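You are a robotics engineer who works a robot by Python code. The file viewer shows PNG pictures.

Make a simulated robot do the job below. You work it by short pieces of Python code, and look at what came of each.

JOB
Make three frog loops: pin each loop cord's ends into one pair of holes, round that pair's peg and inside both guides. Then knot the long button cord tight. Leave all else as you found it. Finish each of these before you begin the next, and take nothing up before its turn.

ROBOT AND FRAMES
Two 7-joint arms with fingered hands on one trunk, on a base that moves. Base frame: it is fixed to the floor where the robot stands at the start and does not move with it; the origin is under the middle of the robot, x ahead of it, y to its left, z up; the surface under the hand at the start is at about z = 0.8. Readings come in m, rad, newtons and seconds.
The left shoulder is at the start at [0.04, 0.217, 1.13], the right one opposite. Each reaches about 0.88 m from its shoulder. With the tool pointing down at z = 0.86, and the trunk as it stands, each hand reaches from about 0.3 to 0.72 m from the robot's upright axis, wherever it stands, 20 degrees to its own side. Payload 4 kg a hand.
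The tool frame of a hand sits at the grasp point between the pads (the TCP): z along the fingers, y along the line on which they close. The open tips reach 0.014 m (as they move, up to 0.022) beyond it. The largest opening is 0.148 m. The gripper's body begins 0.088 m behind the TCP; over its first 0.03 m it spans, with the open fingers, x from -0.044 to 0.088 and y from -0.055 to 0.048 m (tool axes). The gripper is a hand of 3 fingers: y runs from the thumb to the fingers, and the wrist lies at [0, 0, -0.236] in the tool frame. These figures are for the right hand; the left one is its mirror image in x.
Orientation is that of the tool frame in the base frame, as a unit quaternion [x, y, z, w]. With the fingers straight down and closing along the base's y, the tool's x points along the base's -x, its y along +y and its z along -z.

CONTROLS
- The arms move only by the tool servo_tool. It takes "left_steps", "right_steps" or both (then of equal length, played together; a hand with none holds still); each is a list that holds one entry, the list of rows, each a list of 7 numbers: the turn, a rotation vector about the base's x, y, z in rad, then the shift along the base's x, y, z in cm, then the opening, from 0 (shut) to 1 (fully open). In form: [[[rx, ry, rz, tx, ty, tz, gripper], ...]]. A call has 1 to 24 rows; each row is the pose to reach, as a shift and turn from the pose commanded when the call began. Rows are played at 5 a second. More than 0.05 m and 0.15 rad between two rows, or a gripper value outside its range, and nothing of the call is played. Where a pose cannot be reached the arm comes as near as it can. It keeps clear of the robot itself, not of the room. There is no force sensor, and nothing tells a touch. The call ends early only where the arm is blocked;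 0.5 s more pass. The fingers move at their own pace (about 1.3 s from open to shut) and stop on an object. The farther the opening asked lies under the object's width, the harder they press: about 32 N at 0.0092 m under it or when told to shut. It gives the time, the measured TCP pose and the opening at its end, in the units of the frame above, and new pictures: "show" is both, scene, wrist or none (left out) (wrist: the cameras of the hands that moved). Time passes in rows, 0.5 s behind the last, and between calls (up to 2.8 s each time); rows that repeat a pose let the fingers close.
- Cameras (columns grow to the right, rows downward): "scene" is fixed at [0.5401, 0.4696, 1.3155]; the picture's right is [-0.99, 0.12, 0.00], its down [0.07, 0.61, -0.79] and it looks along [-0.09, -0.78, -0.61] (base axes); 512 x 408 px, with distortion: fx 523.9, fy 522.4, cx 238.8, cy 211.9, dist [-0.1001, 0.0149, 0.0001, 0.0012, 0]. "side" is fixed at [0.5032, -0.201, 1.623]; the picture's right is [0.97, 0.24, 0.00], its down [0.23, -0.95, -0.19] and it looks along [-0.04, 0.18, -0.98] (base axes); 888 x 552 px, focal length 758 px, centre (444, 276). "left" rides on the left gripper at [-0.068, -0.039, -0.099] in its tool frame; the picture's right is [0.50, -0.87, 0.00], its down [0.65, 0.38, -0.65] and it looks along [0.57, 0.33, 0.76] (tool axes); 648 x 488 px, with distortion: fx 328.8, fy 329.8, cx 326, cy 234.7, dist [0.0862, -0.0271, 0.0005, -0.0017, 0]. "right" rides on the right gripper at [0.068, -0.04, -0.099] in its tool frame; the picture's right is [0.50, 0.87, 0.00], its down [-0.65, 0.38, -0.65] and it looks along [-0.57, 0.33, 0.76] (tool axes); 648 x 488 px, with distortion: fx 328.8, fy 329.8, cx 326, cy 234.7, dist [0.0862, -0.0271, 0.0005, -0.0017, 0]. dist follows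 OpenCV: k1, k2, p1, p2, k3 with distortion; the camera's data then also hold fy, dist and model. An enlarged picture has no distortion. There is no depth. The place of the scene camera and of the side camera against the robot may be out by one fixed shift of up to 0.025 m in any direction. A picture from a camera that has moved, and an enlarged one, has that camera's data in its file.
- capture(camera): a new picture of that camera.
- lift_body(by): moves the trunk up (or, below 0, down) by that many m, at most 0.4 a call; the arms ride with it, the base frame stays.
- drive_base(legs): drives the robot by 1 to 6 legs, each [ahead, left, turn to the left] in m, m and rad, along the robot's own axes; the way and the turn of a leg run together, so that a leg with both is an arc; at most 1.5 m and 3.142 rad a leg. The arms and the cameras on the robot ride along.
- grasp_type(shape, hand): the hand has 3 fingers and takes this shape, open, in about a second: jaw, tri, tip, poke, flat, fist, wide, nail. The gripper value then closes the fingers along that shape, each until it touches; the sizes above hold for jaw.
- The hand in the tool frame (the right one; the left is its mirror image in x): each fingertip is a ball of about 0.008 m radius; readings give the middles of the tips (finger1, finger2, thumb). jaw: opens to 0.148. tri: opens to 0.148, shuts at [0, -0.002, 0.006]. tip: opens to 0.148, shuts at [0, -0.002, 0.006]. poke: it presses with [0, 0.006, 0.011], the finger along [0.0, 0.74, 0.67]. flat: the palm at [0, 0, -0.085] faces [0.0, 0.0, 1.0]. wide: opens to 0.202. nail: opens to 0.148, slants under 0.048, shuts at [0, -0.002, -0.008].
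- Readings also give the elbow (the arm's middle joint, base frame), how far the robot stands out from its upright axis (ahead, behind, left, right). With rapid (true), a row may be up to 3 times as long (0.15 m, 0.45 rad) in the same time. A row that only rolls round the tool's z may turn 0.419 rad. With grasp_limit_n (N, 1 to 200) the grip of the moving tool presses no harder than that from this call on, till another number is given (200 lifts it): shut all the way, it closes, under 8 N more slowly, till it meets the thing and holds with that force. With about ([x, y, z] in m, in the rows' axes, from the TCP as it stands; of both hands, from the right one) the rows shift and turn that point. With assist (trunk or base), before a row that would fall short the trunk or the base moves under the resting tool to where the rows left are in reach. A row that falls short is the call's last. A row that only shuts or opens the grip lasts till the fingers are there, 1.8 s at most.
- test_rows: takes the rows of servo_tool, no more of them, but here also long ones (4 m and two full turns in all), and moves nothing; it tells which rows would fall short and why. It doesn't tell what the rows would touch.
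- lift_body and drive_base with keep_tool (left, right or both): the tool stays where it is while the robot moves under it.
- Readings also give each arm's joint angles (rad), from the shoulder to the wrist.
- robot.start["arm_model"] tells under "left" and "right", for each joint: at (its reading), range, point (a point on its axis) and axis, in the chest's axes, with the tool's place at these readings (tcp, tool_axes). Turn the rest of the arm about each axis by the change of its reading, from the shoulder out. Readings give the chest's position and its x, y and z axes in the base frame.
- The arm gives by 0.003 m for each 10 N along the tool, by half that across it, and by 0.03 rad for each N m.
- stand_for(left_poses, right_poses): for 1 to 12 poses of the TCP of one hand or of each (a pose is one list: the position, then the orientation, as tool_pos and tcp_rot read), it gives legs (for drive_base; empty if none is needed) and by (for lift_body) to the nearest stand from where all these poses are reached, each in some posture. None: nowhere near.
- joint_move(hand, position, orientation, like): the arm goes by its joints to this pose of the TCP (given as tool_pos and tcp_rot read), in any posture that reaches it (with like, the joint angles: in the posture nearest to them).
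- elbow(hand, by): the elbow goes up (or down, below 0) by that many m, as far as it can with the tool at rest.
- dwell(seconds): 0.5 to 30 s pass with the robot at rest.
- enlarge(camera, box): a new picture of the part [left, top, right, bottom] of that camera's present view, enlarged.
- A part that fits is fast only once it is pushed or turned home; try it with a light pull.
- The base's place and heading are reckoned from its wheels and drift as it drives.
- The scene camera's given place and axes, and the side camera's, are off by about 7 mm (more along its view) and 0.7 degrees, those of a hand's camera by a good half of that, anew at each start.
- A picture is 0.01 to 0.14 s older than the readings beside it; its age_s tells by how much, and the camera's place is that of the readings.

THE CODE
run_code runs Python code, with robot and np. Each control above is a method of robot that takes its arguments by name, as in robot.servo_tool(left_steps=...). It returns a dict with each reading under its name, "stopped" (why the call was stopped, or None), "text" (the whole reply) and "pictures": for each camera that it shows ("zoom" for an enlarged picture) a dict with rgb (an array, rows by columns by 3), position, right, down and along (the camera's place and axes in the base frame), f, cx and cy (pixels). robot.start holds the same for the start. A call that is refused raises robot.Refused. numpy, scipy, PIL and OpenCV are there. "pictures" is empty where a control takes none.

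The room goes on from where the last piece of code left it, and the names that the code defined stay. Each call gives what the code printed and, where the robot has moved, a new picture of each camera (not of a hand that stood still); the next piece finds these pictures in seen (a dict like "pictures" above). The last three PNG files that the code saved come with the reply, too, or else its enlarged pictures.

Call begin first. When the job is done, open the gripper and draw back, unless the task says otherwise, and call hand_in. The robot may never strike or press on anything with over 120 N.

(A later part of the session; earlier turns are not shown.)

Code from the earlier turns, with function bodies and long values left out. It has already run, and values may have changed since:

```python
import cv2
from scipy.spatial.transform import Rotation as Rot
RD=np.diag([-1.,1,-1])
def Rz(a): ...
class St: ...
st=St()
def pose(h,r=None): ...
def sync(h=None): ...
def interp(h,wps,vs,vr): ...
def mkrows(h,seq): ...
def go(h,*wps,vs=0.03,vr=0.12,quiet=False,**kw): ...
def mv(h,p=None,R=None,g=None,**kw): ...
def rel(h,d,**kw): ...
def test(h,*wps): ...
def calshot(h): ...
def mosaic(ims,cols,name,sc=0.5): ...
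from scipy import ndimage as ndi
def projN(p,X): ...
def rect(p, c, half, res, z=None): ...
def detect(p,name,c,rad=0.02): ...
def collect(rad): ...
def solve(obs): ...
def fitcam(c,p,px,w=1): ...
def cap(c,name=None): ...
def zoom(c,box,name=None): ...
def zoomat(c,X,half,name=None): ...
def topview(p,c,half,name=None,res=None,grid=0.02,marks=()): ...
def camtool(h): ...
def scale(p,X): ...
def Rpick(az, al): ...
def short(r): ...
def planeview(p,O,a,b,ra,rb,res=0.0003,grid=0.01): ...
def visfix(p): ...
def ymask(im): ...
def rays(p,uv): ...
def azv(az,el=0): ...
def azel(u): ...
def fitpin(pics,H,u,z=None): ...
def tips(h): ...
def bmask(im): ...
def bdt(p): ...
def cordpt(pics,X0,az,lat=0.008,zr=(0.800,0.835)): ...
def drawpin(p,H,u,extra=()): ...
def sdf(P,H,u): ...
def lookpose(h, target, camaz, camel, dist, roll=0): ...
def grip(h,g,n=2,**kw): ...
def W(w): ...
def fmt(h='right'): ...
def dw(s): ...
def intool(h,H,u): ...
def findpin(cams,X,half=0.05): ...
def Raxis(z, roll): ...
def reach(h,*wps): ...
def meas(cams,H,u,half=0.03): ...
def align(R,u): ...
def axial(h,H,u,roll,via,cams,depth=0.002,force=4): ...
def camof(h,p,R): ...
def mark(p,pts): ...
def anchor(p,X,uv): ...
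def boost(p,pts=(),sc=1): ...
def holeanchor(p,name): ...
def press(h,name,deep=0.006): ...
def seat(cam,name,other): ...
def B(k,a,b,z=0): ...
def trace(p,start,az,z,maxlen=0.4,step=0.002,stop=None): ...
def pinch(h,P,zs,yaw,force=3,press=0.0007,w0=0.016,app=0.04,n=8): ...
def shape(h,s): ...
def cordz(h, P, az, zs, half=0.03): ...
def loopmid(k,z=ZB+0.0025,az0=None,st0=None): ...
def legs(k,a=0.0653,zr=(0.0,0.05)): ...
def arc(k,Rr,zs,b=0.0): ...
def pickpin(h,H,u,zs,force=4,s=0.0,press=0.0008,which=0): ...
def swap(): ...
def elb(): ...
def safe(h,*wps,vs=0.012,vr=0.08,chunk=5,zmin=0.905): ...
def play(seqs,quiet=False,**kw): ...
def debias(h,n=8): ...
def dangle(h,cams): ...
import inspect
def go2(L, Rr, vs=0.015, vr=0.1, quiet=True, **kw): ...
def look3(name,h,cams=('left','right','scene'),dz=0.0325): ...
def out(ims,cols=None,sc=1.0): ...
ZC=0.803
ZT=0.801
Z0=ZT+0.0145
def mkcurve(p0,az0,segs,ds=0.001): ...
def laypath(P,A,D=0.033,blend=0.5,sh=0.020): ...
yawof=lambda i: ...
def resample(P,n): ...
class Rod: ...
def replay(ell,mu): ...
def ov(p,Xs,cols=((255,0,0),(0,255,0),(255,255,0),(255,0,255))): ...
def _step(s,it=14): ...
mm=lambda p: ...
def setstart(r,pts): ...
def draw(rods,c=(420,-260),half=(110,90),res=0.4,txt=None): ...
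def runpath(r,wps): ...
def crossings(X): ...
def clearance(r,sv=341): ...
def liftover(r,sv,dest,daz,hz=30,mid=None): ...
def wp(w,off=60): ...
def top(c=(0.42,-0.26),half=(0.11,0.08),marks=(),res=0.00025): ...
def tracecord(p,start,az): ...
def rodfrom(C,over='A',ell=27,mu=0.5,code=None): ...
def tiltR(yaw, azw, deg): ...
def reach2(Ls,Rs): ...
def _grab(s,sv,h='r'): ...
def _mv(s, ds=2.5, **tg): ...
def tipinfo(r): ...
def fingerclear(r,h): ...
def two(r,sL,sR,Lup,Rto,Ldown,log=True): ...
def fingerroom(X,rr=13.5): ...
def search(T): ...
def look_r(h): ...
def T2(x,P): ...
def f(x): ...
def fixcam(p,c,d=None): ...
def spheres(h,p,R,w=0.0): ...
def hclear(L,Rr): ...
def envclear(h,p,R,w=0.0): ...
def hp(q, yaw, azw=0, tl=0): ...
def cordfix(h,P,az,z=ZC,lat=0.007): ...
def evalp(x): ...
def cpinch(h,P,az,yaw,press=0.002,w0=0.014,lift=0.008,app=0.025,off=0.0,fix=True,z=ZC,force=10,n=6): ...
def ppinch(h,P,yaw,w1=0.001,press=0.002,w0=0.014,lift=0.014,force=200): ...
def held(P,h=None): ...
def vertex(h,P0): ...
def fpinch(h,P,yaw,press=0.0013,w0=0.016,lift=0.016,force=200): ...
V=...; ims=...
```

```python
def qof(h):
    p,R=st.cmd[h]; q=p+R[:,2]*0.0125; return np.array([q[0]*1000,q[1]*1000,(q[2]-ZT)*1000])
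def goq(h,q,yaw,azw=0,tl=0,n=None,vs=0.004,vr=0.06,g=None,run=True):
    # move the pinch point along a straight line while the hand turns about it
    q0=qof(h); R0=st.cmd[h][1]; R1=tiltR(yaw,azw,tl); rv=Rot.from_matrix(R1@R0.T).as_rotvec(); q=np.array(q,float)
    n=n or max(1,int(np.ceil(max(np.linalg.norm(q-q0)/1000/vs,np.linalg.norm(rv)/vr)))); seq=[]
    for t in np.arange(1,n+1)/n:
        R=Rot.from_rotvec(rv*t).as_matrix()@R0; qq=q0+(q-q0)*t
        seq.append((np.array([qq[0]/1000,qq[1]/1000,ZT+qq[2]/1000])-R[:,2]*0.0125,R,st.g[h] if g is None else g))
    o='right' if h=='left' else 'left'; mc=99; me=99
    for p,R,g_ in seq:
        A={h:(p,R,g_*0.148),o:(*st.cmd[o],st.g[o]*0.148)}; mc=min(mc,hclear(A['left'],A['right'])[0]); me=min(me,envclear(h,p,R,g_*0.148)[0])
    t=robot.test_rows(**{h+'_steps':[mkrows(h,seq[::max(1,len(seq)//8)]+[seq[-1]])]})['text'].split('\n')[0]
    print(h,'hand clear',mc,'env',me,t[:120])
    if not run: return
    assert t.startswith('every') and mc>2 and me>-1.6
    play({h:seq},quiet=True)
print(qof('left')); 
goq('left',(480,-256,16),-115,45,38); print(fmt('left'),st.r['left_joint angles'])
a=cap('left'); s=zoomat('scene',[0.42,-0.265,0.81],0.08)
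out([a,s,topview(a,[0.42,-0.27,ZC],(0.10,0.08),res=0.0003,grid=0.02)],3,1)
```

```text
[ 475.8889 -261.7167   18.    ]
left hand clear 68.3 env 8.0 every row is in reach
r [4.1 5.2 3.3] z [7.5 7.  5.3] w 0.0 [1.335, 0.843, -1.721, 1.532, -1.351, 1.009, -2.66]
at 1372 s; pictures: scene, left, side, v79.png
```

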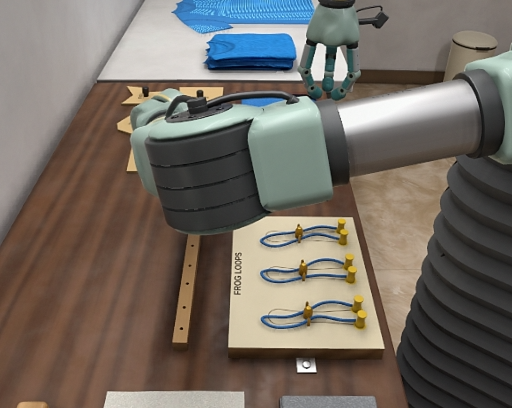

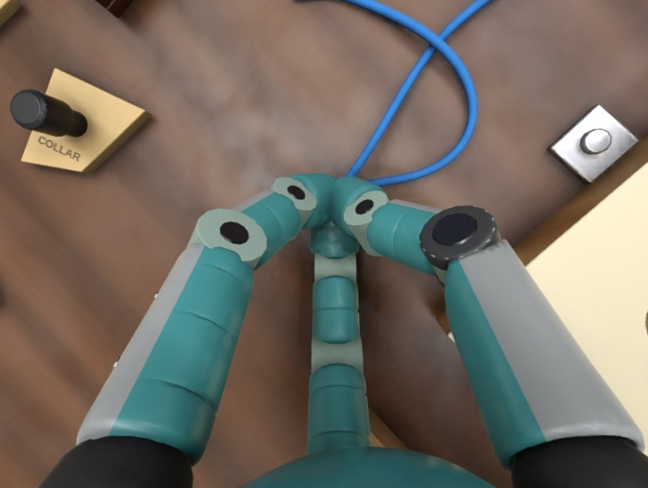

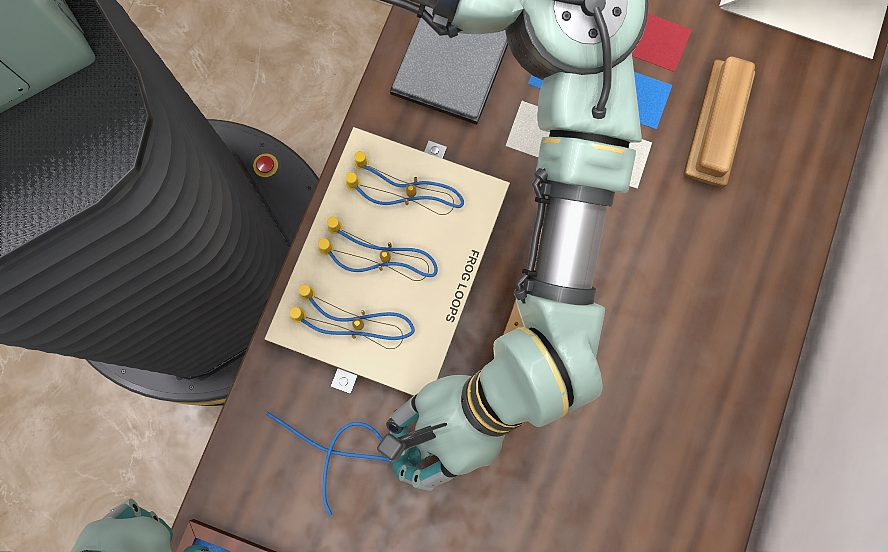

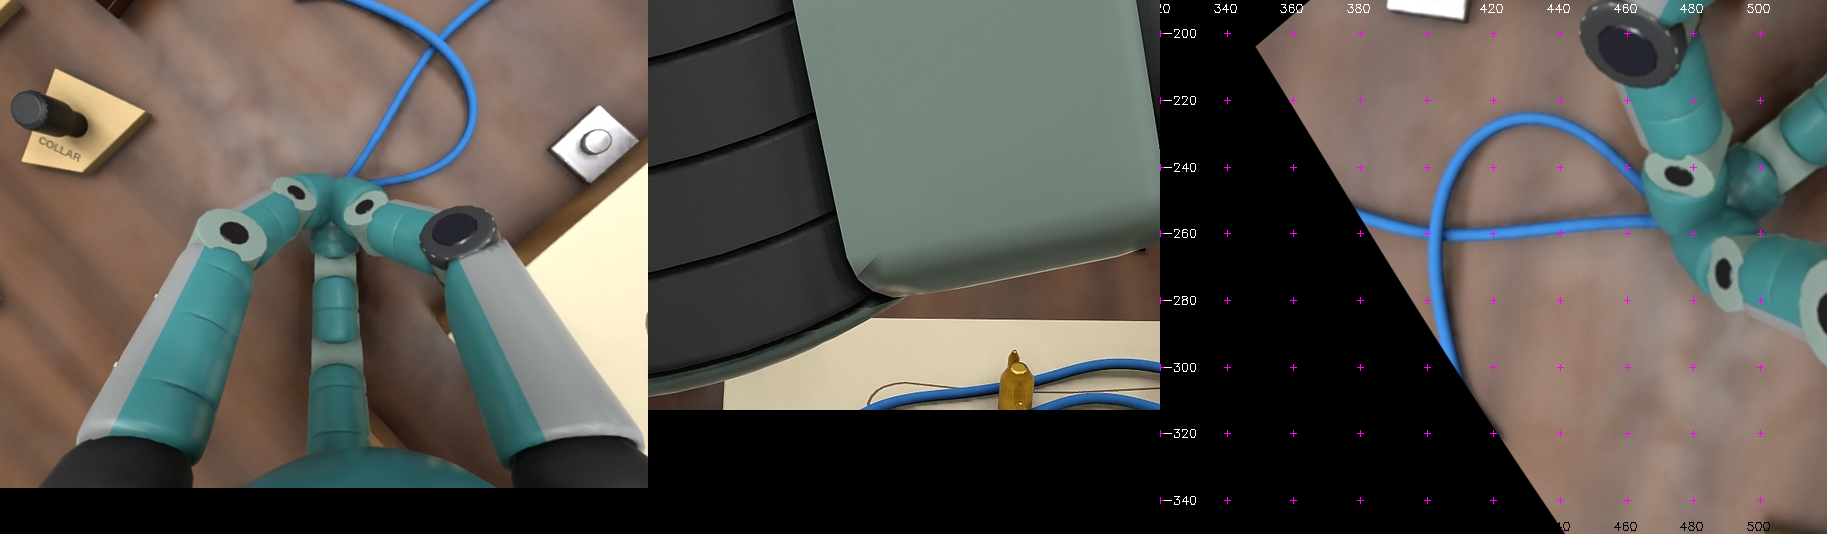

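```python
def _step2(s,it=14):
    X0=s.X.copy(); X=X0+0.6*s.V; X[:,2]=np.maximum(X[:,2],np.minimum(X0[:,2],1.95)); n=s.N+1; ks=3000.; kc=150.; eps=0.03; ii=np.arange(n); jj=np.arange(s.N)
    if not hasattr(s,'th0'): s.th0=np.zeros(s.N-1)
    kb=s.ell**3/s.l**3
    def addc(G,H,w,g,Hc):
        q=np.nonzero(w)[0]; G[q]+=w[q,None]*g; idx=(q[:,None]*3+np.arange(3)).ravel(); H[np.ix_(idx,idx)]+=(np.outer(w[q],w[q])[:,None,:,None]*Hc[None,:,None,:]).reshape(len(idx),-1)
    for k in range(it):
        G=s.K@X; H=s.K3.copy(); H4=H.reshape(n,3,n,3); G[:,2]+=s.m
        c=X[:-2]-2*X[1:-1]+X[2:]; cn=np.linalg.norm(c,axis=1)+1e-9; f=kb*(s.th0*s.l/cn)[:,None]*c; G[:-2]-=f; G[1:-1]+=2*f; G[2:]-=f
        e=X[1:]-X[:-1]; le=np.linalg.norm(e,axis=1); t=e/le[:,None]; Tn=ks*(le-s.l); G[1:]+=Tn[:,None]*t; G[:-1]-=Tn[:,None]*t
        tt=t[:,:,None]*t[:,None]; Bk=ks*tt+(np.maximum(Tn,0)/le)[:,None,None]*(np.eye(3)-tt)
        H4[jj,:,jj,:]+=Bk; H4[jj+1,:,jj+1,:]+=Bk; H4[jj,:,jj+1,:]-=Bk; H4[jj+1,:,jj,:]-=Bk
        pen=np.maximum(2-X[:,2],0); G[:,2]-=kc*pen; H4[ii,2,ii,2]+=kc*(pen>0)+s.m/np.maximum(X[:,2]-1.9,0.1)*0.5*(pen<=0)
        s.Nf=0.6*s.Nf+0.4*np.minimum(kc*pen,40)
        d=(X-X0)[:,:2]; wf=s.mu*s.Nf/np.sqrt((d*d).sum(1)+eps**2); G[:,:2]+=wf[:,None]*d; H4[ii,0,ii,0]+=wf; H4[ii,1,ii,1]+=wf
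        G+=0.03*(X-X0); H[np.arange(3*n),np.arange(3*n)]+=0.13
        pr=s.pairs(X,4.3)
        if pr is not None:
            for w,nn,dist in zip(*pr):
                p=max(4-dist,0); Pn=np.outer(nn,nn); dv=(np.eye(3)-Pn)@(w@(X-X0)); wf=s.mus*min(kc*p,60)/np.sqrt(dv@dv+eps**2)
                addc(G,H,w,-kc*p*nn+wf*dv,kc*Pn*(1 if p>0 else 0.2)+wf*(np.eye(3)-Pn))
        for h,(sv,p,tg) in s.holds.items():
            w=s.wrow(sv); addc(G,H,w,1000*(w@X-p),1000*np.eye(3)); kap=getattr(s,'kap',{}).get(h,0)
            for sg in (-1,1):
                t2=Rz(sg*kap/2)@tg; w=s.wrow(sv+sg*s.l)-s.wrow(sv); Hc=np.diag([s.kaz,s.kaz,s.kz])-s.kaz*np.outer(t2,t2); addc(G,H,w,Hc@(w@X),Hc)
        dx=-np.linalg.solve(H,G.ravel()).reshape(n,3); mx=np.abs(dx).max(); X=X+dx*min(1,1.0/mx)
        if mx<0.004: break
    s.V=X-X0; s.X=X
    th=np.linalg.norm(X[:-2]-2*X[1:-1]+X[2:],axis=1)/s.l; s.th0=np.clip(s.th0,th-0.62,th+0.62); s.th0=np.maximum(s.th0,0)
Rod.step=_step2; Rod.kaz=400.; Rod.kz=40.
ps_=zoomat('side',[0.41,-0.27,ZC],0.085); im=topview(ps_,[0.41,-0.27,ZC],(0.10,0.08),res=0.00025,grid=0.02)
Tb=tracecord(ps_,[0.36,-0.245],-22); Ta=tracecord(ps_,[0.404,-0.285],-80); print(len(Tb)*2,Tb[0],Tb[-1],len(Ta)*2,Ta[0],Ta[-1])
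out([im],1,1)
```

```text
148 [ 0.3306 -0.2378] [ 0.4722 -0.2581] 146 [ 0.4581 -0.2391] [ 0.4225 -0.3247]
at 1374 s; pictures: v80.png
```

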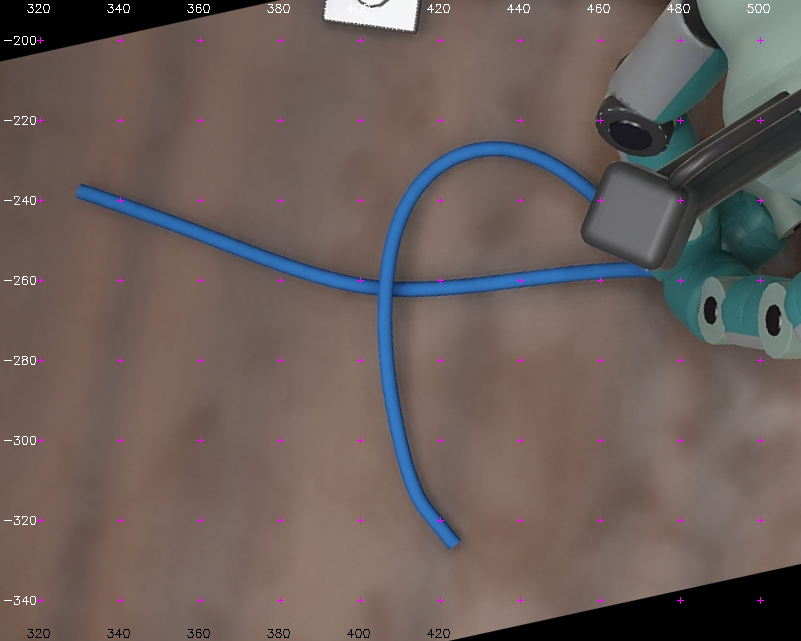

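```python
zb=2+np.clip((np.arange(len(Tb))*2-95)/55,0,1)**1.5*11; sa=np.arange(len(Ta))*2.
za=2+4.2*np.exp(-((sa-78)/18)**2)+np.clip((25-sa)/25,0,1)**2*3
Xi=np.r_[np.c_[Tb*1000,zb],[[490,-255,16],[476,-251,11]],np.c_[Ta*1000,za]]
print(np.linalg.norm(np.diff(Xi,axis=0),axis=1).sum())
rL=Rod(Xi,27,0.5); X_=rL.X; th=np.linalg.norm(X_[:-2]-2*X_[1:-1]+X_[2:],axis=1)/rL.l; rL.th0=np.where(th>0.6,th-0.25,0); rL.th0[47]=0.3
rL.grab(168,'l'); rL.kap={'l':135,'r':50}; rL.azs['l']=78; rL.holds['l']=(168,np.array([488,-255,16.]),azv(78)); rL.settle(15); print(rL.th0.round(2)[20:28],crossings(rL.X))
OFFL=np.array([8.,1,0])
def evalp(x):
    sR,ux,uy,uz,ua,rx,ry,ra,dx,dy,da=x; sn=[]
    r=rL.copy(); aL=78; aR=r.grab(sR,'r'); pR=r.at(sR); hc=[]; r.settle(3)
    def chk(): hc.append(hclear((*hp(r.holds['l'][1]-OFFL,r.azs['l']-193,45,38),0),(*hp(r.holds['r'][1],r.azs['r']+60),0))[0])
    r.mv(3.5,l=(ux,uy,uz,aL+ua))
    for k in (1,2,3): r.mv(3,r=(pR[0]+(rx-pR[0])*k/3,pR[1]+(ry-pR[1])*k/3,2.5,aR+(ra-aR)*k/3)); chk()
    sn.append(r.X.copy()); fc=fingerclear(r,'r')
    r.mv(3,l=(dx,dy,uz*0.6,aL+da)); r.mv(3,l=(dx,dy,14,aL+da)); chk(); sn.append(r.X.copy()); fc=min(fc,fingerclear(r,'r'))
    r.release('r'); r.mv(3,l=(dx,dy,2.5,aL+da)); r.release('l'); sn.append(r.X.copy()); ok,cr,cl=tipinfo(r); fr=fingerroom(r.X)
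    ins=350-cr[1][1] if ok else 0
    sc=(fr[0]+0.25*min(ins,38) if ok else -10)+min(fc,0)*0.7+min(min(hc)-8,0)*0.6+min(da+12,0)*0.3+min(ua+15,0)*0.3
    return sc,(ok,ins,fr,fc,min(hc)),sn
x0=np.array([301,478,-228,45,15,410,-281,20,485,-275,5.]); sig=np.array([3,6,7,5,12,5,4,10,6,7,12.])
pop=[(*evalp(x0),x0)]; print(pop[0][:2]); search(170)
out(draw([rL.X]*3+sum([a[2] for a in pop[:3]],[]),c=(420,-270),half=(90,65),res=0.46),3,1)
```

```text
348.15945411956784
[0.   0.   0.   1.26 0.   0.   0.   0.  ] [(80, 282, 'Aover')]
(np.float64(5.300000000000001), (True, 10, (5.8, (338, -1, -15)), 8.0, np.float64(3.0)))
51
14.2 (True, 20, (9.2, (338, 1, 15)), 4.3, np.float64(16.0)) [295.0, 472.0, -223.0, 40.0, 3.0, 416.0, -281.0, 10.0, 491.0, -268.0, 19.0]
13.7 (True, 18, (9.2, (338, 1, -15)), 8.9, np.float64(12.9)) [299.0, 477.0, -210.0, 52.0, -7.0, 418.0, -281.0, 11.0, 490.0, -272.0, 19.0]
13.2 (True, 26, (6.7, (338, 1, 15)), 8.1, np.float64(10.8)) [291.0, 474.0, -218.0, 45.0, 1.0, 416.0, -281.0, 7.0, 486.0, -273.0, 19.0]
12.9 (True, 18, (8.4, (341, 1, 0)), 8.2, np.float64(16.7)) [296.0, 479.0, -227.0, 41.0, 3.0, 410.0, -283.0, 6.0, 485.0, -275.0, 28.0]
12.8 (True, 20, (7.8, (338, 1, 15)), 8.1, np.float64(13.8)) [294.0, 474.0, -216.0, 52.0, 4.0, 413.0, -279.0, 8.0, 487.0, -276.0, 19.0]
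12.7 (True, 26, (6.8, (338, 1, 15)), -0.9, np.float64(12.8)) [295.0, 472.0, -225.0, 39.0, 0.0, 417.0, -274.0, 8.0, 494.0, -264.0, 18.0]
at 1374 s; pictures: v81.png
```

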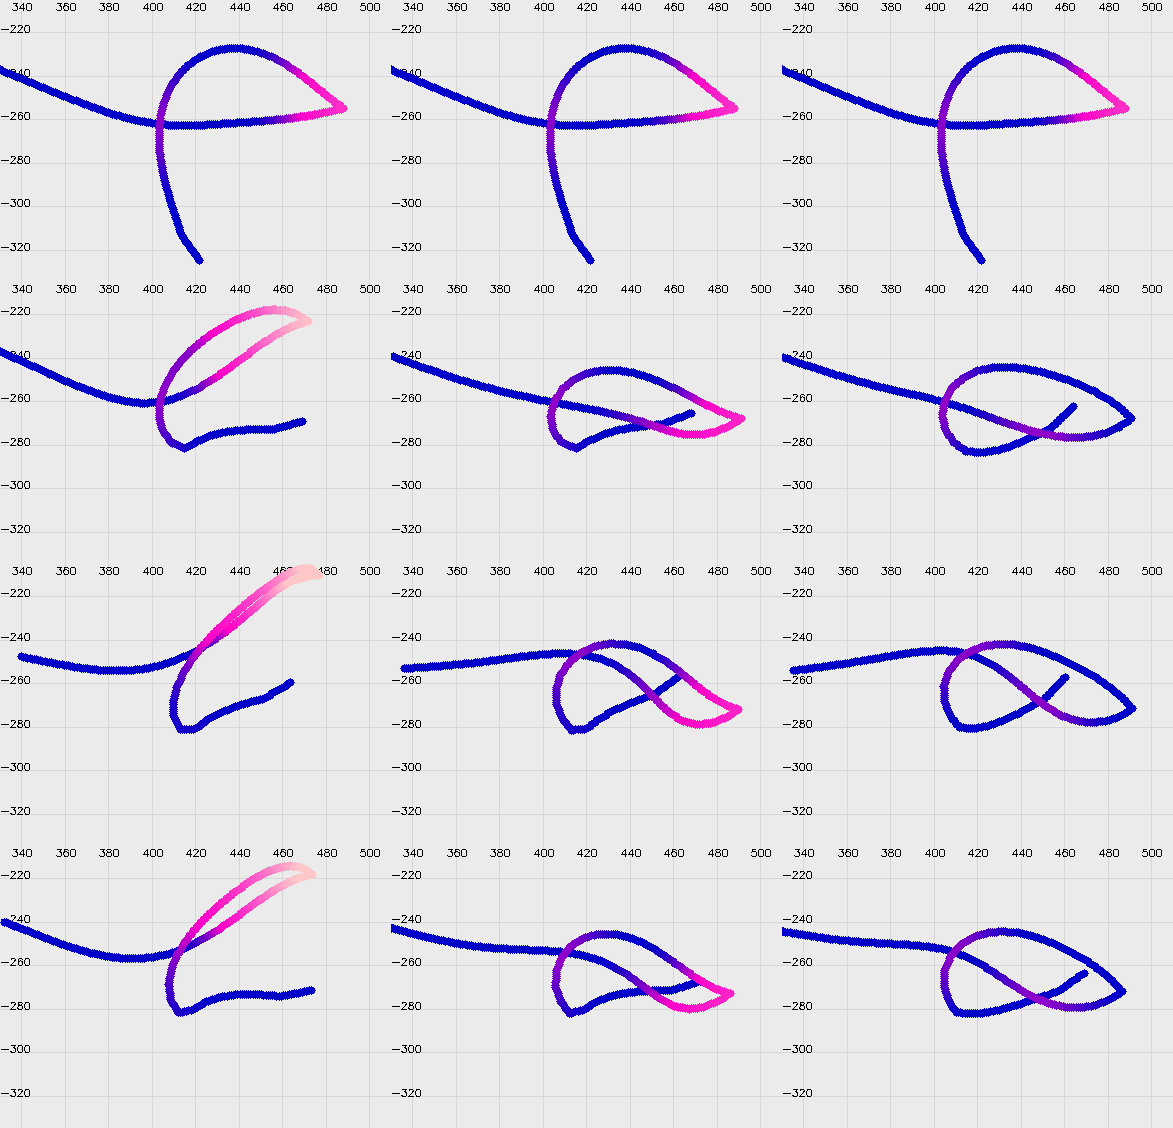

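```python
src=inspect.getsource(_step2)
src=src.replace("t2=Rz(sg*kap/2)@tg; w=s.wrow(sv+sg*s.l)-s.wrow(sv); Hc=np.diag([s.kaz,s.kaz,s.kz])-s.kaz*np.outer(t2,t2);",
 "Rt=s.Rt.get(h,np.eye(3)); t2=Rz(sg*kap/2)@tg; w=s.wrow(sv+sg*s.l)-s.wrow(sv); Hc=Rt@(np.diag([s.kaz,s.kaz,s.kz])-s.kaz*np.outer(t2,t2))@Rt.T;").replace('def _step2','def _step3')
exec(src); Rod.step=_step3; Rod.Rt={}
def _mv2(s,ds=3.0,**tg):
    # tg: hand=(x,y,z,az[,tilt az,tilt deg])
    s.tv=dict(getattr(s,'tv',{})); s.Rt=dict(s.Rt)
    st0={h:(s.holds[h][1].copy(),s.azs[h],s.tv.get(h,np.zeros(3))) for h in tg}; tv1={h:(azv(t[4]+90)*t[5] if len(t)>4 else st0[h][2]) for h,t in tg.items()}
    n=max(1,int(np.ceil(max(max(np.linalg.norm(np.array(t[:3])-st0[h][0])/ds,abs(t[3]-st0[h][1])/7,np.linalg.norm(tv1[h]-st0[h][2])/7) for h,t in tg.items()))))
    for k in range(1,n+1):
        for h,t in tg.items():
            p0,a0,v0=st0[h]; s.holds[h]=(s.holds[h][0],p0+(np.array(t[:3],float)-p0)*k/n,azv(a0+(t[3]-a0)*k/n)); s.Rt[h]=Rot.from_rotvec(np.radians(v0+(tv1[h]-v0)*k/n)).as_matrix()
        s.step()
    for h,t in tg.items(): s.azs[h]=t[3]; s.tv[h]=tv1[h]
Rod.mv=_mv2; Rod.kz=150.
def drawz(rods,c=(430,-260),half=(75,55),res=0.38,az=0):
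    ims=[]
    for X in rods:
        X=X.X if isinstance(X,Rod) else X; top_=draw([X],c,half,res)[0]; Y=resample(X,351); H_=int(65/res); im=np.full((H_,top_.shape[1],3),245,np.uint8)
        for z in range(0,65,10): cv2.line(im,(0,H_-1-int(z/res)),(2000,H_-1-int(z/res)),(215,215,215))
        for i in np.argsort(-Y[:,1]): cv2.circle(im,(int((Y[i,0]-c[0]+half[0])/res),H_-1-int(Y[i,2]/res)),int(2/res),(200,0,0) if i<168 else ((0,160,0) if i<285 else (0,0,220)),-1)
        ims.append(np.r_[top_,im])
    return ims
def hcl(r):
    tv=getattr(r,'tv',{}).get('r',np.zeros(3)); tl=np.linalg.norm(tv); azw=np.degrees(np.arctan2(tv[1],tv[0]))-90
    Rr=hp(r.holds['r'][1],r.azs['r']+60,azw,tl)
    return hclear((*hp(r.holds['l'][1]-OFFL,r.azs['l']-193,45,38),0),(*Rr,0))[0],envclear('right',*Rr)[0],fingerclear(r,'r')
def seq(sR,steps):
    r=rL.copy(); r.grab(sR,'r'); r.settle(3); sn=[]; print('R at',r.at(sR).round(),round(r.azs['r']))
    for s_ in steps:
        if isinstance(s_,str): r.release(s_)
        else: r.mv(**s_); r.settle(2)
        sn.append(r.X.copy()); print(s_,hcl(r) if len(r.holds)==2 else '',crossings(r.X),r.at(350).round())
    return r,sn
r,sn=seq(306,[dict(l=(484,-232,48,90)),dict(r=(410,-288,10,-30,215,10)),dict(r=(412,-284,10,15,215,22)),dict(r=(416,-279,10,45,215,25)),dict(l=(492,-262,44,90))])
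out(drawz(sn),5,1)
```

```text
R at [ 405. -285.    3.] -78
{'l': (484, -232, 48, 90)} (np.float64(25.4), np.float64(0.6), 11.3) [(78, 278, 'Aover')] [ 431. -320.    2.]
{'r': (410, -288, 10, -30, 215, 10)} (np.float64(35.1), np.float64(6.7), 15.2) [(72, 274, 'Aover')] [ 451. -296.    2.]
{'r': (412, -284, 10, 15, 215, 22)} (np.float64(62.2), np.float64(5.2), 11.8) [(68, 272, 'Aover')] [ 442. -256.    3.]
{'r': (416, -279, 10, 45, 215, 25)} (np.float64(45.1), np.float64(5.3), 9.9) [(68, 272, 'Aover')] [ 441. -247.    2.]
{'l': (492, -262, 44, 90)} (np.float64(28.2), np.float64(5.3), 9.4) [(68, 272, 'Aover'), (110, 348, 'Aunder')] [ 447. -256.    2.]
scale 0.99
at 1374 s; pictures: v82.png
```

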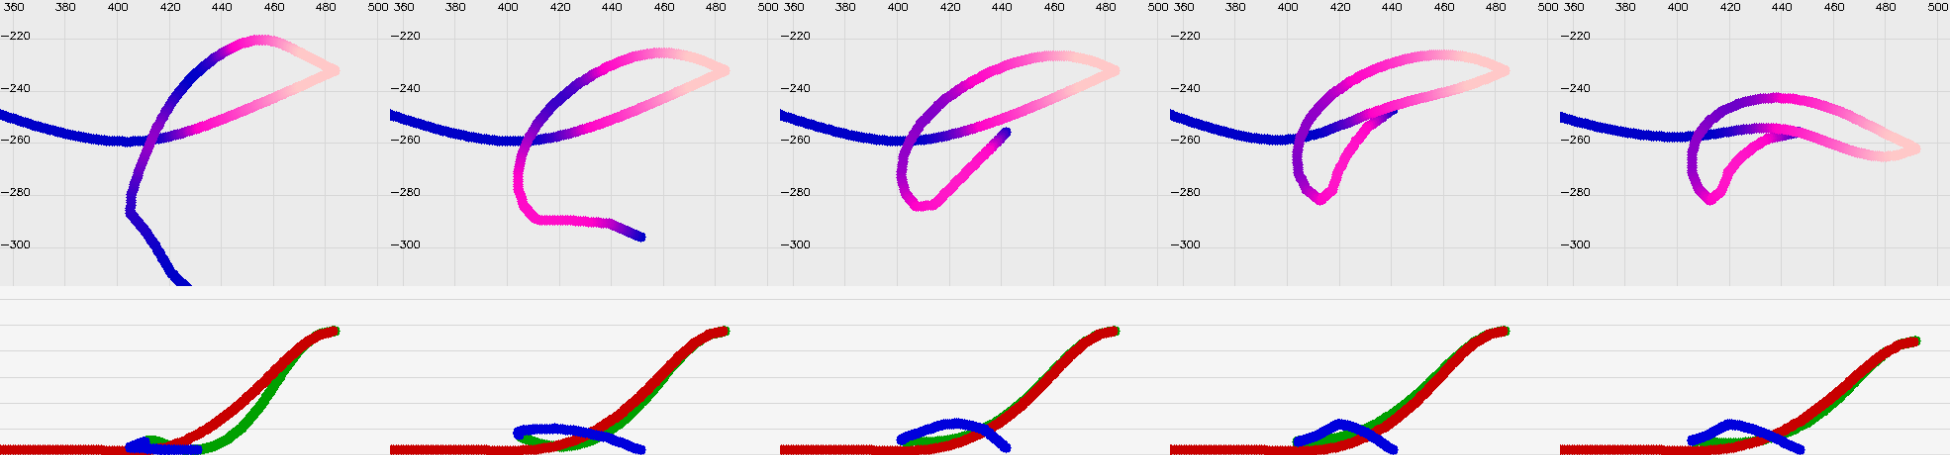

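```python
tgt=np.array([0.45,-0.255,0.815])
for az_,el_,d_,ro in ((255,28,0.25,0),(255,28,0.25,180),(255,25,0.24,90),(255,25,0.24,-90),(235,30,0.25,0)):
    lp,lR=lookpose('right',tgt,az_,el_,d_,ro); print(az_,el_,ro,lp.round(3),azel(lR[:,2]),envclear('right',lp,lR,0.1),hclear((*st.cmd['left'],0),(lp,lR,0.1)),reach('right',(lp+[0,0,0.05],lR),(lp,lR)))
```

```text
255 28 0 [ 0.421 -0.362  0.869] (75.0, -68.8) (np.float64(14.5), 0) (np.float64(53.7), 28, 20) ok
255 28 180 [ 0.423 -0.358  0.877] (75.0, 12.8) (np.float64(-69.0), 27) (np.float64(79.9), 17, 16) right row 1, 2 (row 1: the arm is stretched; short by 0.073 m and 1.553 rad; the last pose is in reach with the trunk moved by -0.25 m; with assist th
255 25 90 [ 0.419 -0.353  0.864] (118.6, -18.6) (np.float64(-19.3), 2) (np.float64(43.6), 18, 17) right row 1, 2 (row 1: the arm is stretched; short by 0.053 m and 0.576 rad; no clear posture reaches the last pose from here; it does with the base 0
255 25 -90 [ 0.428 -0.356  0.862] (31.4, -18.7) (np.float64(-20.5), 10) (np.float64(80.7), 1, 16) ok
235 30 0 [ 0.387 -0.344  0.872] (55.0, -70.8) (np.float64(19.2), 0) (np.float64(52.9), 28, 20) ok
at 1377 s; pictures: scene, side
```

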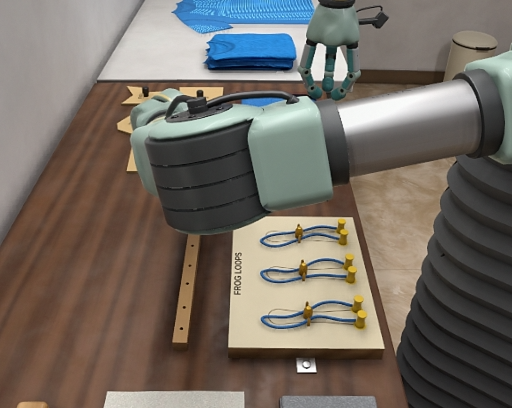

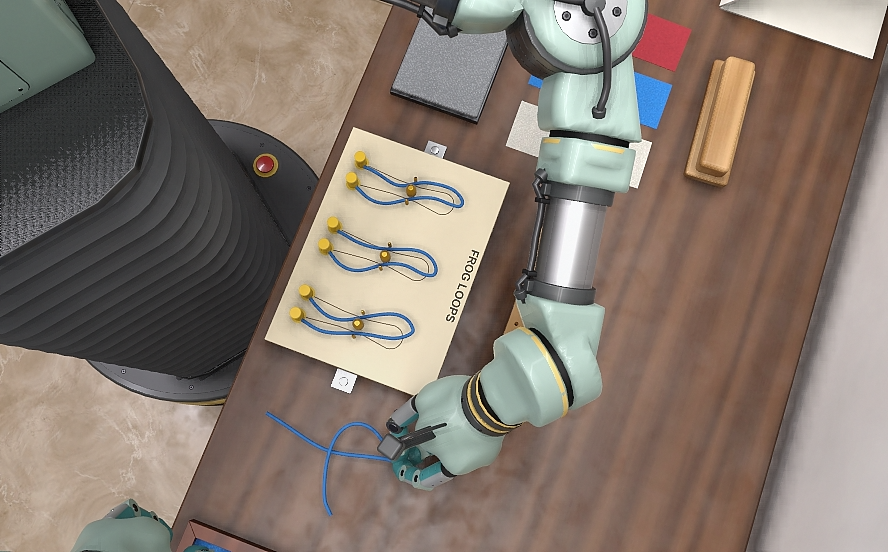

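```python
lp,lR=lookpose('right',tgt,248,31,0.25,0); print(envclear('right',lp,lR,0.1))
go('right',(lp+[0,0,0.05],lR,W(0.1)),(lp,lR),quiet=True,vs=0.02)
def views(c=(0.45,-0.255,0.818),half=0.05,cams=('right','left','side')):
    return [zoomat(k,np.array(c),half if k!='side' else 0.05) for k in cams]
vs_=views(); out([ov(v,[rL.world()]) for v in vs_],3,1)
```

```text
(np.float64(21.6), 0)
scale 0.893
at 1383 s; pictures: scene, right, side, v83.png
```

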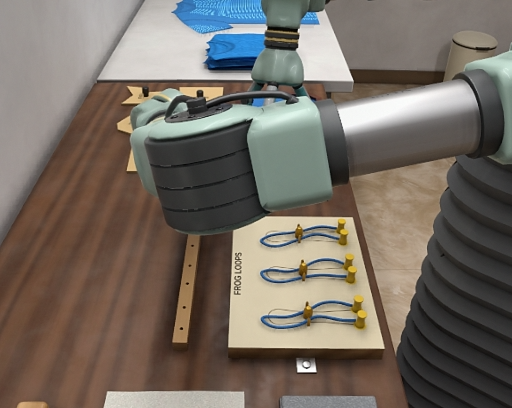

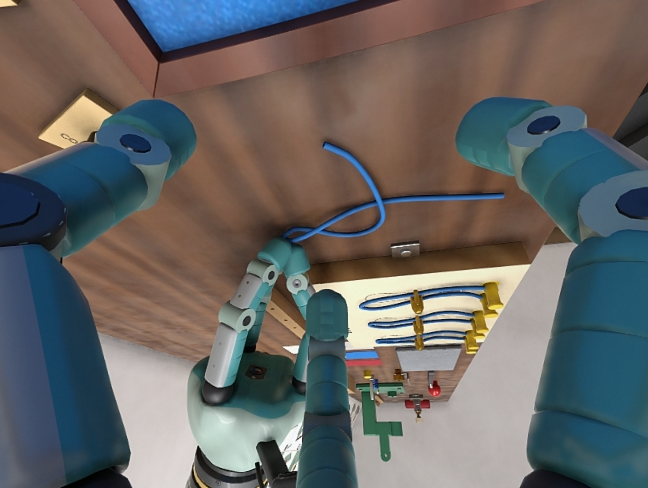

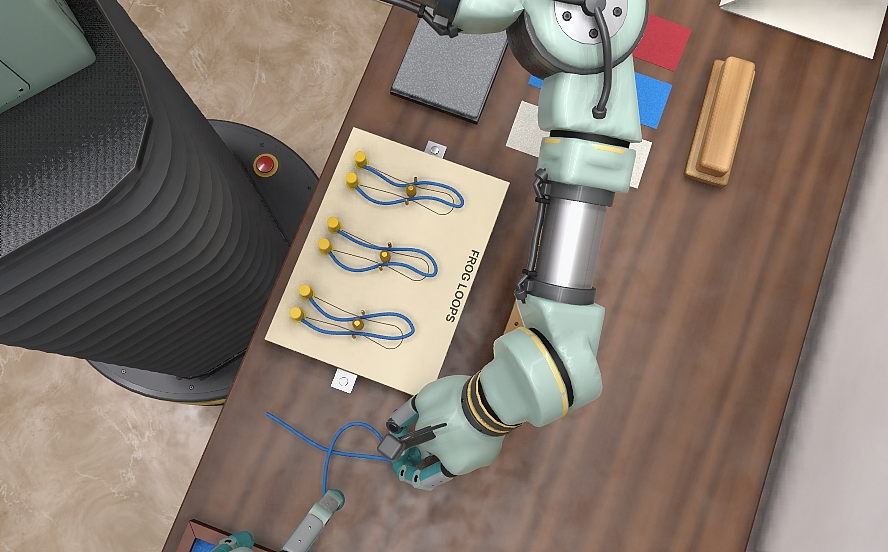

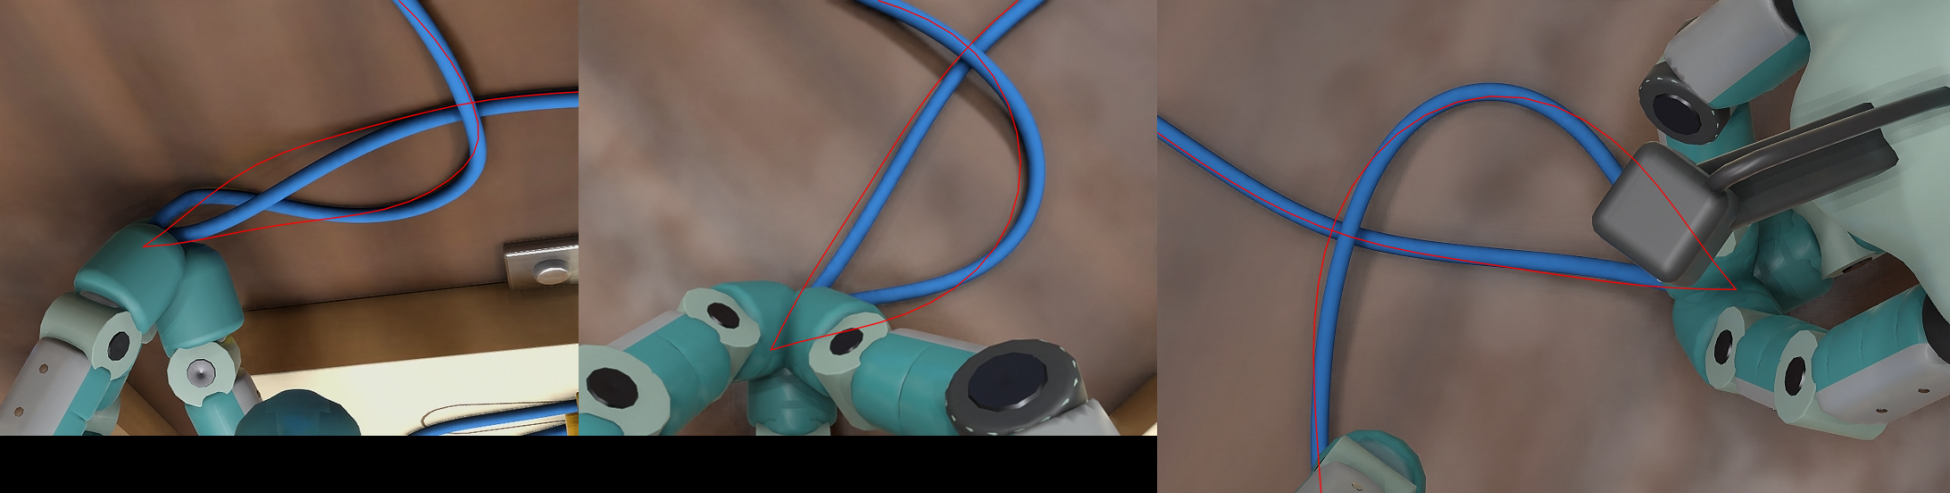

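```python
import inspect
print(pose('left'),pose('right'))
import time
```

```text
(array([ 0.4862, -0.2489,  0.8263]), array([[ 0.2822,  0.8531, -0.4388],
       [ 0.7621, -0.4772, -0.4376],
       [-0.5827, -0.2109, -0.7848]])) (array([ 0.4081, -0.3552,  0.875 ]), array([[-0.7708, -0.6261,  0.1182],
       [-0.5769,  0.7645,  0.2875],
       [-0.2703,  0.1534, -0.9505]]))
at 1383 s; pictures: none, as the robot has not moved
```

```python
pR=cap('right'); pL=cap('left'); pS=cap('side'); pC=cap('scene')
ims=views((0.43,-0.265,0.81),0.08,('right','left','side'))
out(ims+[pR['rgb'],pL['rgb'],pC['rgb']],cols=3)
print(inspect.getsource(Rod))
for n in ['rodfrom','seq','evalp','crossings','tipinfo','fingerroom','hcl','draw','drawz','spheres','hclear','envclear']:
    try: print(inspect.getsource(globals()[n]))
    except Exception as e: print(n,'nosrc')
```

```text
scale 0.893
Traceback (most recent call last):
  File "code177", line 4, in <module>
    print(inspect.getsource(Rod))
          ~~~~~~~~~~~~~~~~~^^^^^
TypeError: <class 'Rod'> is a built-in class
at 1387 s; pictures: v84.png
```

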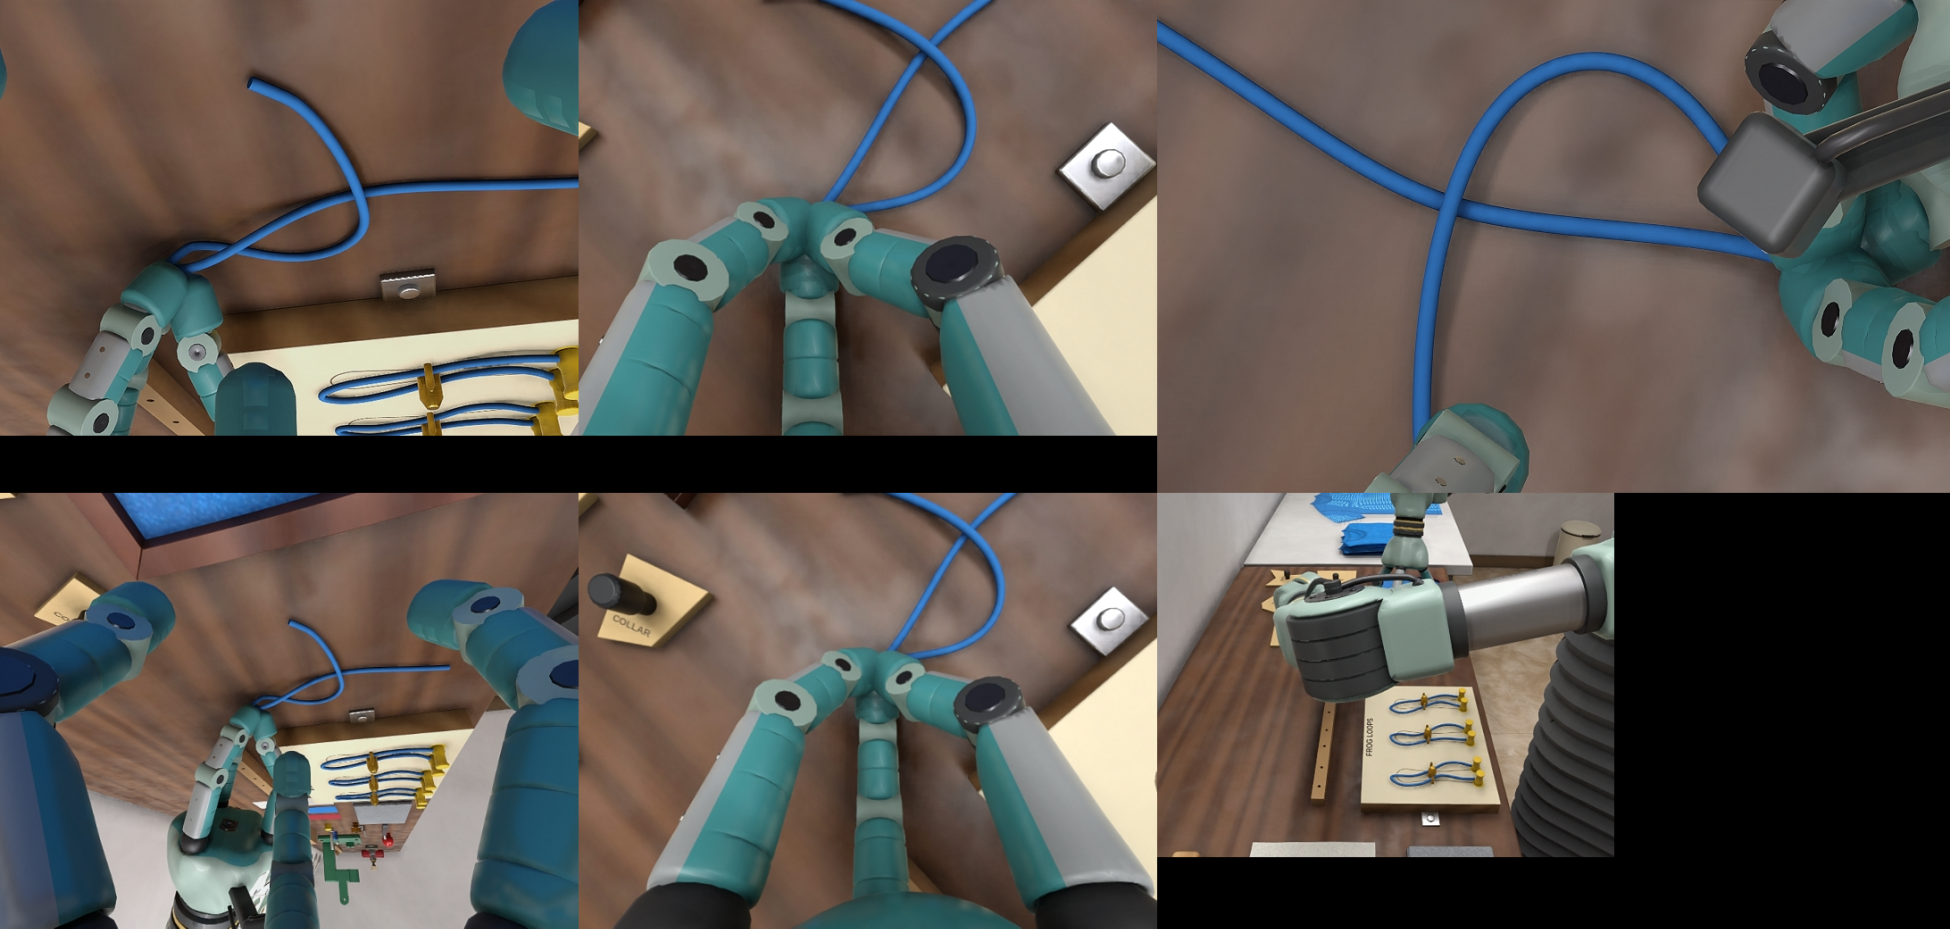

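```python
from scipy.optimize import minimize, least_squares
def camset(c=(0.43,-0.265,0.81),half=0.08,cams=('right','left','side')):
    return [zoomat(k,np.array(c),half) for k in cams]
zs=camset()
def snake(pics,X0,wb=0.25,wl=1.0,w0=0.01,it=4,cut=(5,3.5,2.5,2.0),vis=None):
    # X0 in mm (z over the table), equal spacing; pulls the curve on to the cord's ridge in each picture
    X=X0.copy(); n=len(X); l=np.linalg.norm(np.diff(X0,axis=0),axis=1).mean(); wd=lambda X:X/1000+[0,0,ZT]
    for c_ in cut:
        obs=[]
        for ip,p in enumerate(pics):
            uv=projN(p,wd(X)); t=np.gradient(uv,axis=0); t/=np.linalg.norm(t,axis=1)[:,None]+1e-9; nn=np.c_[-t[:,1],t[:,0]]; dt=bdt(p)
            for i in range(n):
                sc=scale(p,wd(X[i]))*1000; L=np.arange(-c_,c_,0.1)/sc; q=uv[i]+L[:,None]*nn[i]
                v=ndi.map_coordinates(dt,q.T[::-1],order=1,cval=-50)*sc; k=np.argmax(v-0.05*abs(L*sc))
                if 1.1<v[k]<2.35 and 0<k<len(L)-1: obs.append((ip,i,q[k],nn[i],sc))
        def res(x):
            Y=x.reshape(-1,3); U=[projN(p,wd(Y)) for p in pics]
            return np.r_[[(U[ip][i]-q)@nv*sc for ip,i,q,nv,sc in obs],wb*(Y[:-2]-2*Y[1:-1]+Y[2:]).ravel(),wl*(np.linalg.norm(np.diff(Y,axis=0),axis=1)-l),w0*(Y-X0).ravel(),np.maximum(1.8-Y[:,2],0)*2]
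        r=least_squares(res,X.ravel(),loss='soft_l1',f_scale=0.6,max_nfev=12); X=r.x.reshape(-1,3)
    print('obs',len(obs),'rms',np.sqrt(np.mean(r.fun[:len(obs)]**2)).round(2))
    return X
wd=lambda X:np.array(X)/1000+[0,0,ZT]
print(rL.X[::2].round())
out([ov(p,[rL.world()]) for p in zs],cols=3)
```

```text
[[ 328. -236.    2.]
 [ 341. -242.    2.]
 [ 354. -247.    2.]
 [ 367. -252.    2.]
 [ 380. -257.    2.]
 [ 394. -261.    2.]
 [ 407. -263.    2.]
 [ 421. -263.    2.]
 [ 435. -262.    2.]
 [ 449. -261.    2.]
 [ 463. -260.    6.]
 [ 475. -258.   11.]
 [ 488. -255.   16.]
 [ 478. -247.   12.]
 [ 467. -239.    7.]
 [ 456. -232.    3.]
 [ 443. -228.    2.]
 [ 429. -228.    2.]
 [ 416. -235.    2.]
 [ 408. -246.    4.]
 [ 404. -259.    5.]
 [ 403. -273.    5.]
 [ 406. -287.    3.]
 [ 409. -300.    2.]
 [ 414. -314.    2.]
 [ 422. -325.    2.]]
scale 0.893
at 1389 s; pictures: v85.png
```

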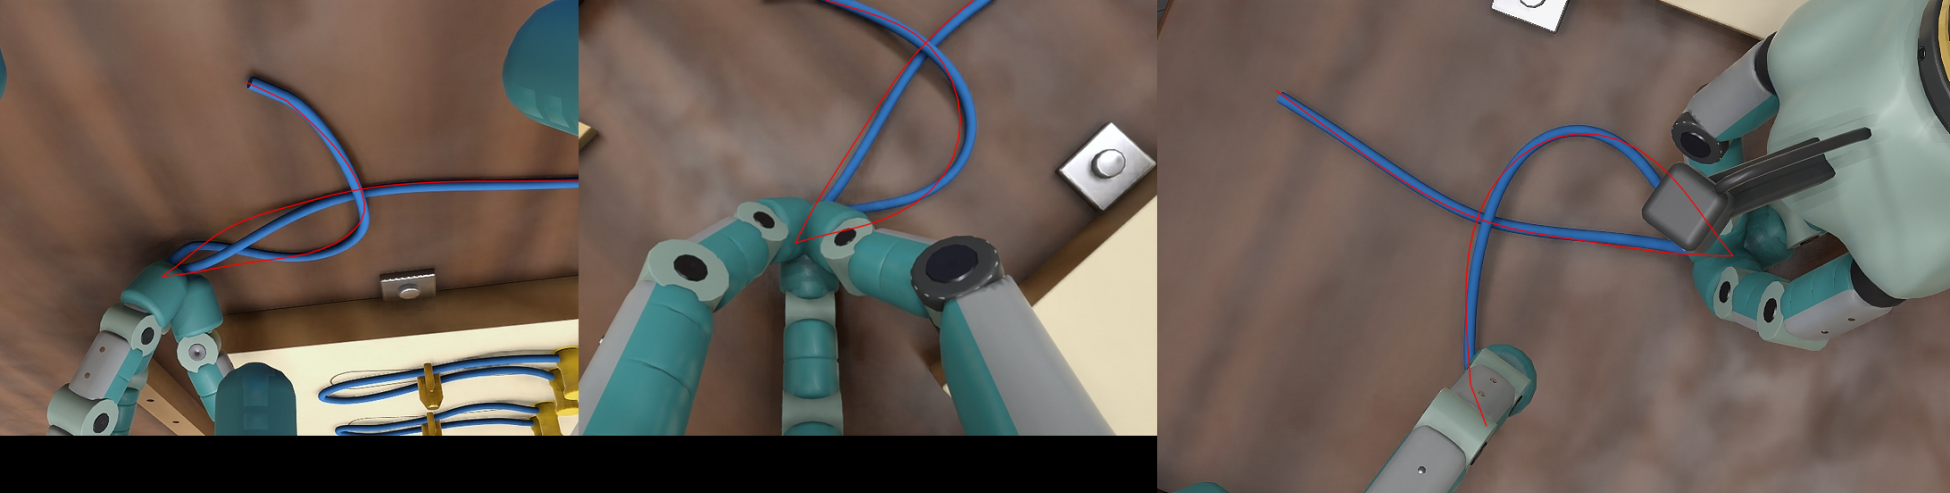

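```python
X0=rL.X.copy()
X0[13:25,2]=np.interp(np.arange(13,25),[13,16,19,22,24],[2.5,7,13,17,17]); X0[23]=[475,-259,18]; X0[24]=[481,-255,16]; X0[25]=[479,-254,9];X0[26]=[474,-252,5];X0[27]=[469,-248,3];X0[28]=[464,-243,2];X0[29]=[459,-237,2];X0[30]=[454,-232,2]
X0=resample(X0,51)
Xs=snake(zs,X0)
print(np.c_[np.arange(51)*7,Xs].round(1))
out([ov(p,[wd(Xs)]) for p in zs],cols=3)
```

```text
obs 118 rms 0.74
[[   0.   329.1 -237.5    3.1]
 [   7.   335.6 -239.7    3.1]
 [  14.   342.  -241.9    3.2]
 [  21.   348.4 -244.1    3.1]
 [  28.   354.8 -246.4    3. ]
 [  35.   361.2 -248.7    3. ]
 [  42.   367.5 -251.1    3. ]
 [  49.   373.9 -253.4    2.9]
 [  56.   380.4 -255.3    2.7]
 [  63.   386.9 -257.2    2.5]
 [  70.   393.5 -259.     2.4]
 [  77.   400.2 -260.     2.3]
 [  84.   407.  -260.3    2.3]
 [  91.   413.7 -260.8    2.7]
 [  98.   420.5 -260.6    3.5]
 [ 105.   427.2 -260.     4.5]
 [ 112.   433.8 -259.3    5.6]
 [ 119.   440.4 -258.4    7. ]
 [ 126.   446.9 -257.5    9. ]
 [ 133.   453.2 -256.5   11.2]
 [ 140.   459.7 -256.    12.9]
 [ 147.   466.4 -255.6   14.2]
 [ 154.   473.1 -255.    14.7]
 [ 161.   479.3 -254.4   12.2]
 [ 168.   484.3 -253.5    8. ]
 [ 175.   479.3 -251.9    3.9]
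 [ 182.   473.3 -249.3    2.3]
 [ 189.   467.4 -246.     2.1]
 [ 196.   461.7 -242.3    2. ]
 [ 203.   456.9 -237.5    2.3]
 [ 210.   451.7 -233.2    2.6]
 [ 217.   445.9 -229.6    2.7]
 [ 224.   439.6 -227.2    2.9]
 [ 231.   433.  -226.2    3.2]
 [ 238.   426.3 -227.2    3.7]
 [ 245.   420.4 -230.3    4.6]
 [ 252.   415.6 -234.8    6.1]
 [ 259.   412.2 -240.3    8.2]
 [ 266.   409.5 -246.3    9.7]
 [ 273.   407.2 -252.6    8.8]
 [ 280.   405.8 -259.     7.2]
 [ 287.   405.  -265.6    6. ]
 [ 294.   404.7 -272.3    4.9]
 [ 301.   405.1 -279.     4. ]
 [ 308.   405.7 -285.7    3.2]
 [ 315.   406.7 -292.4    2.5]
 [ 322.   408.3 -299.     1.8]
 [ 329.   409.6 -305.6    1.8]
 [ 336.   411.6 -312.1    2.5]
 [ 343.   414.2 -318.2    3.8]
 [ 350.   417.1 -324.1    5.4]]
scale 0.893
at 1389 s; pictures: v86.png
```

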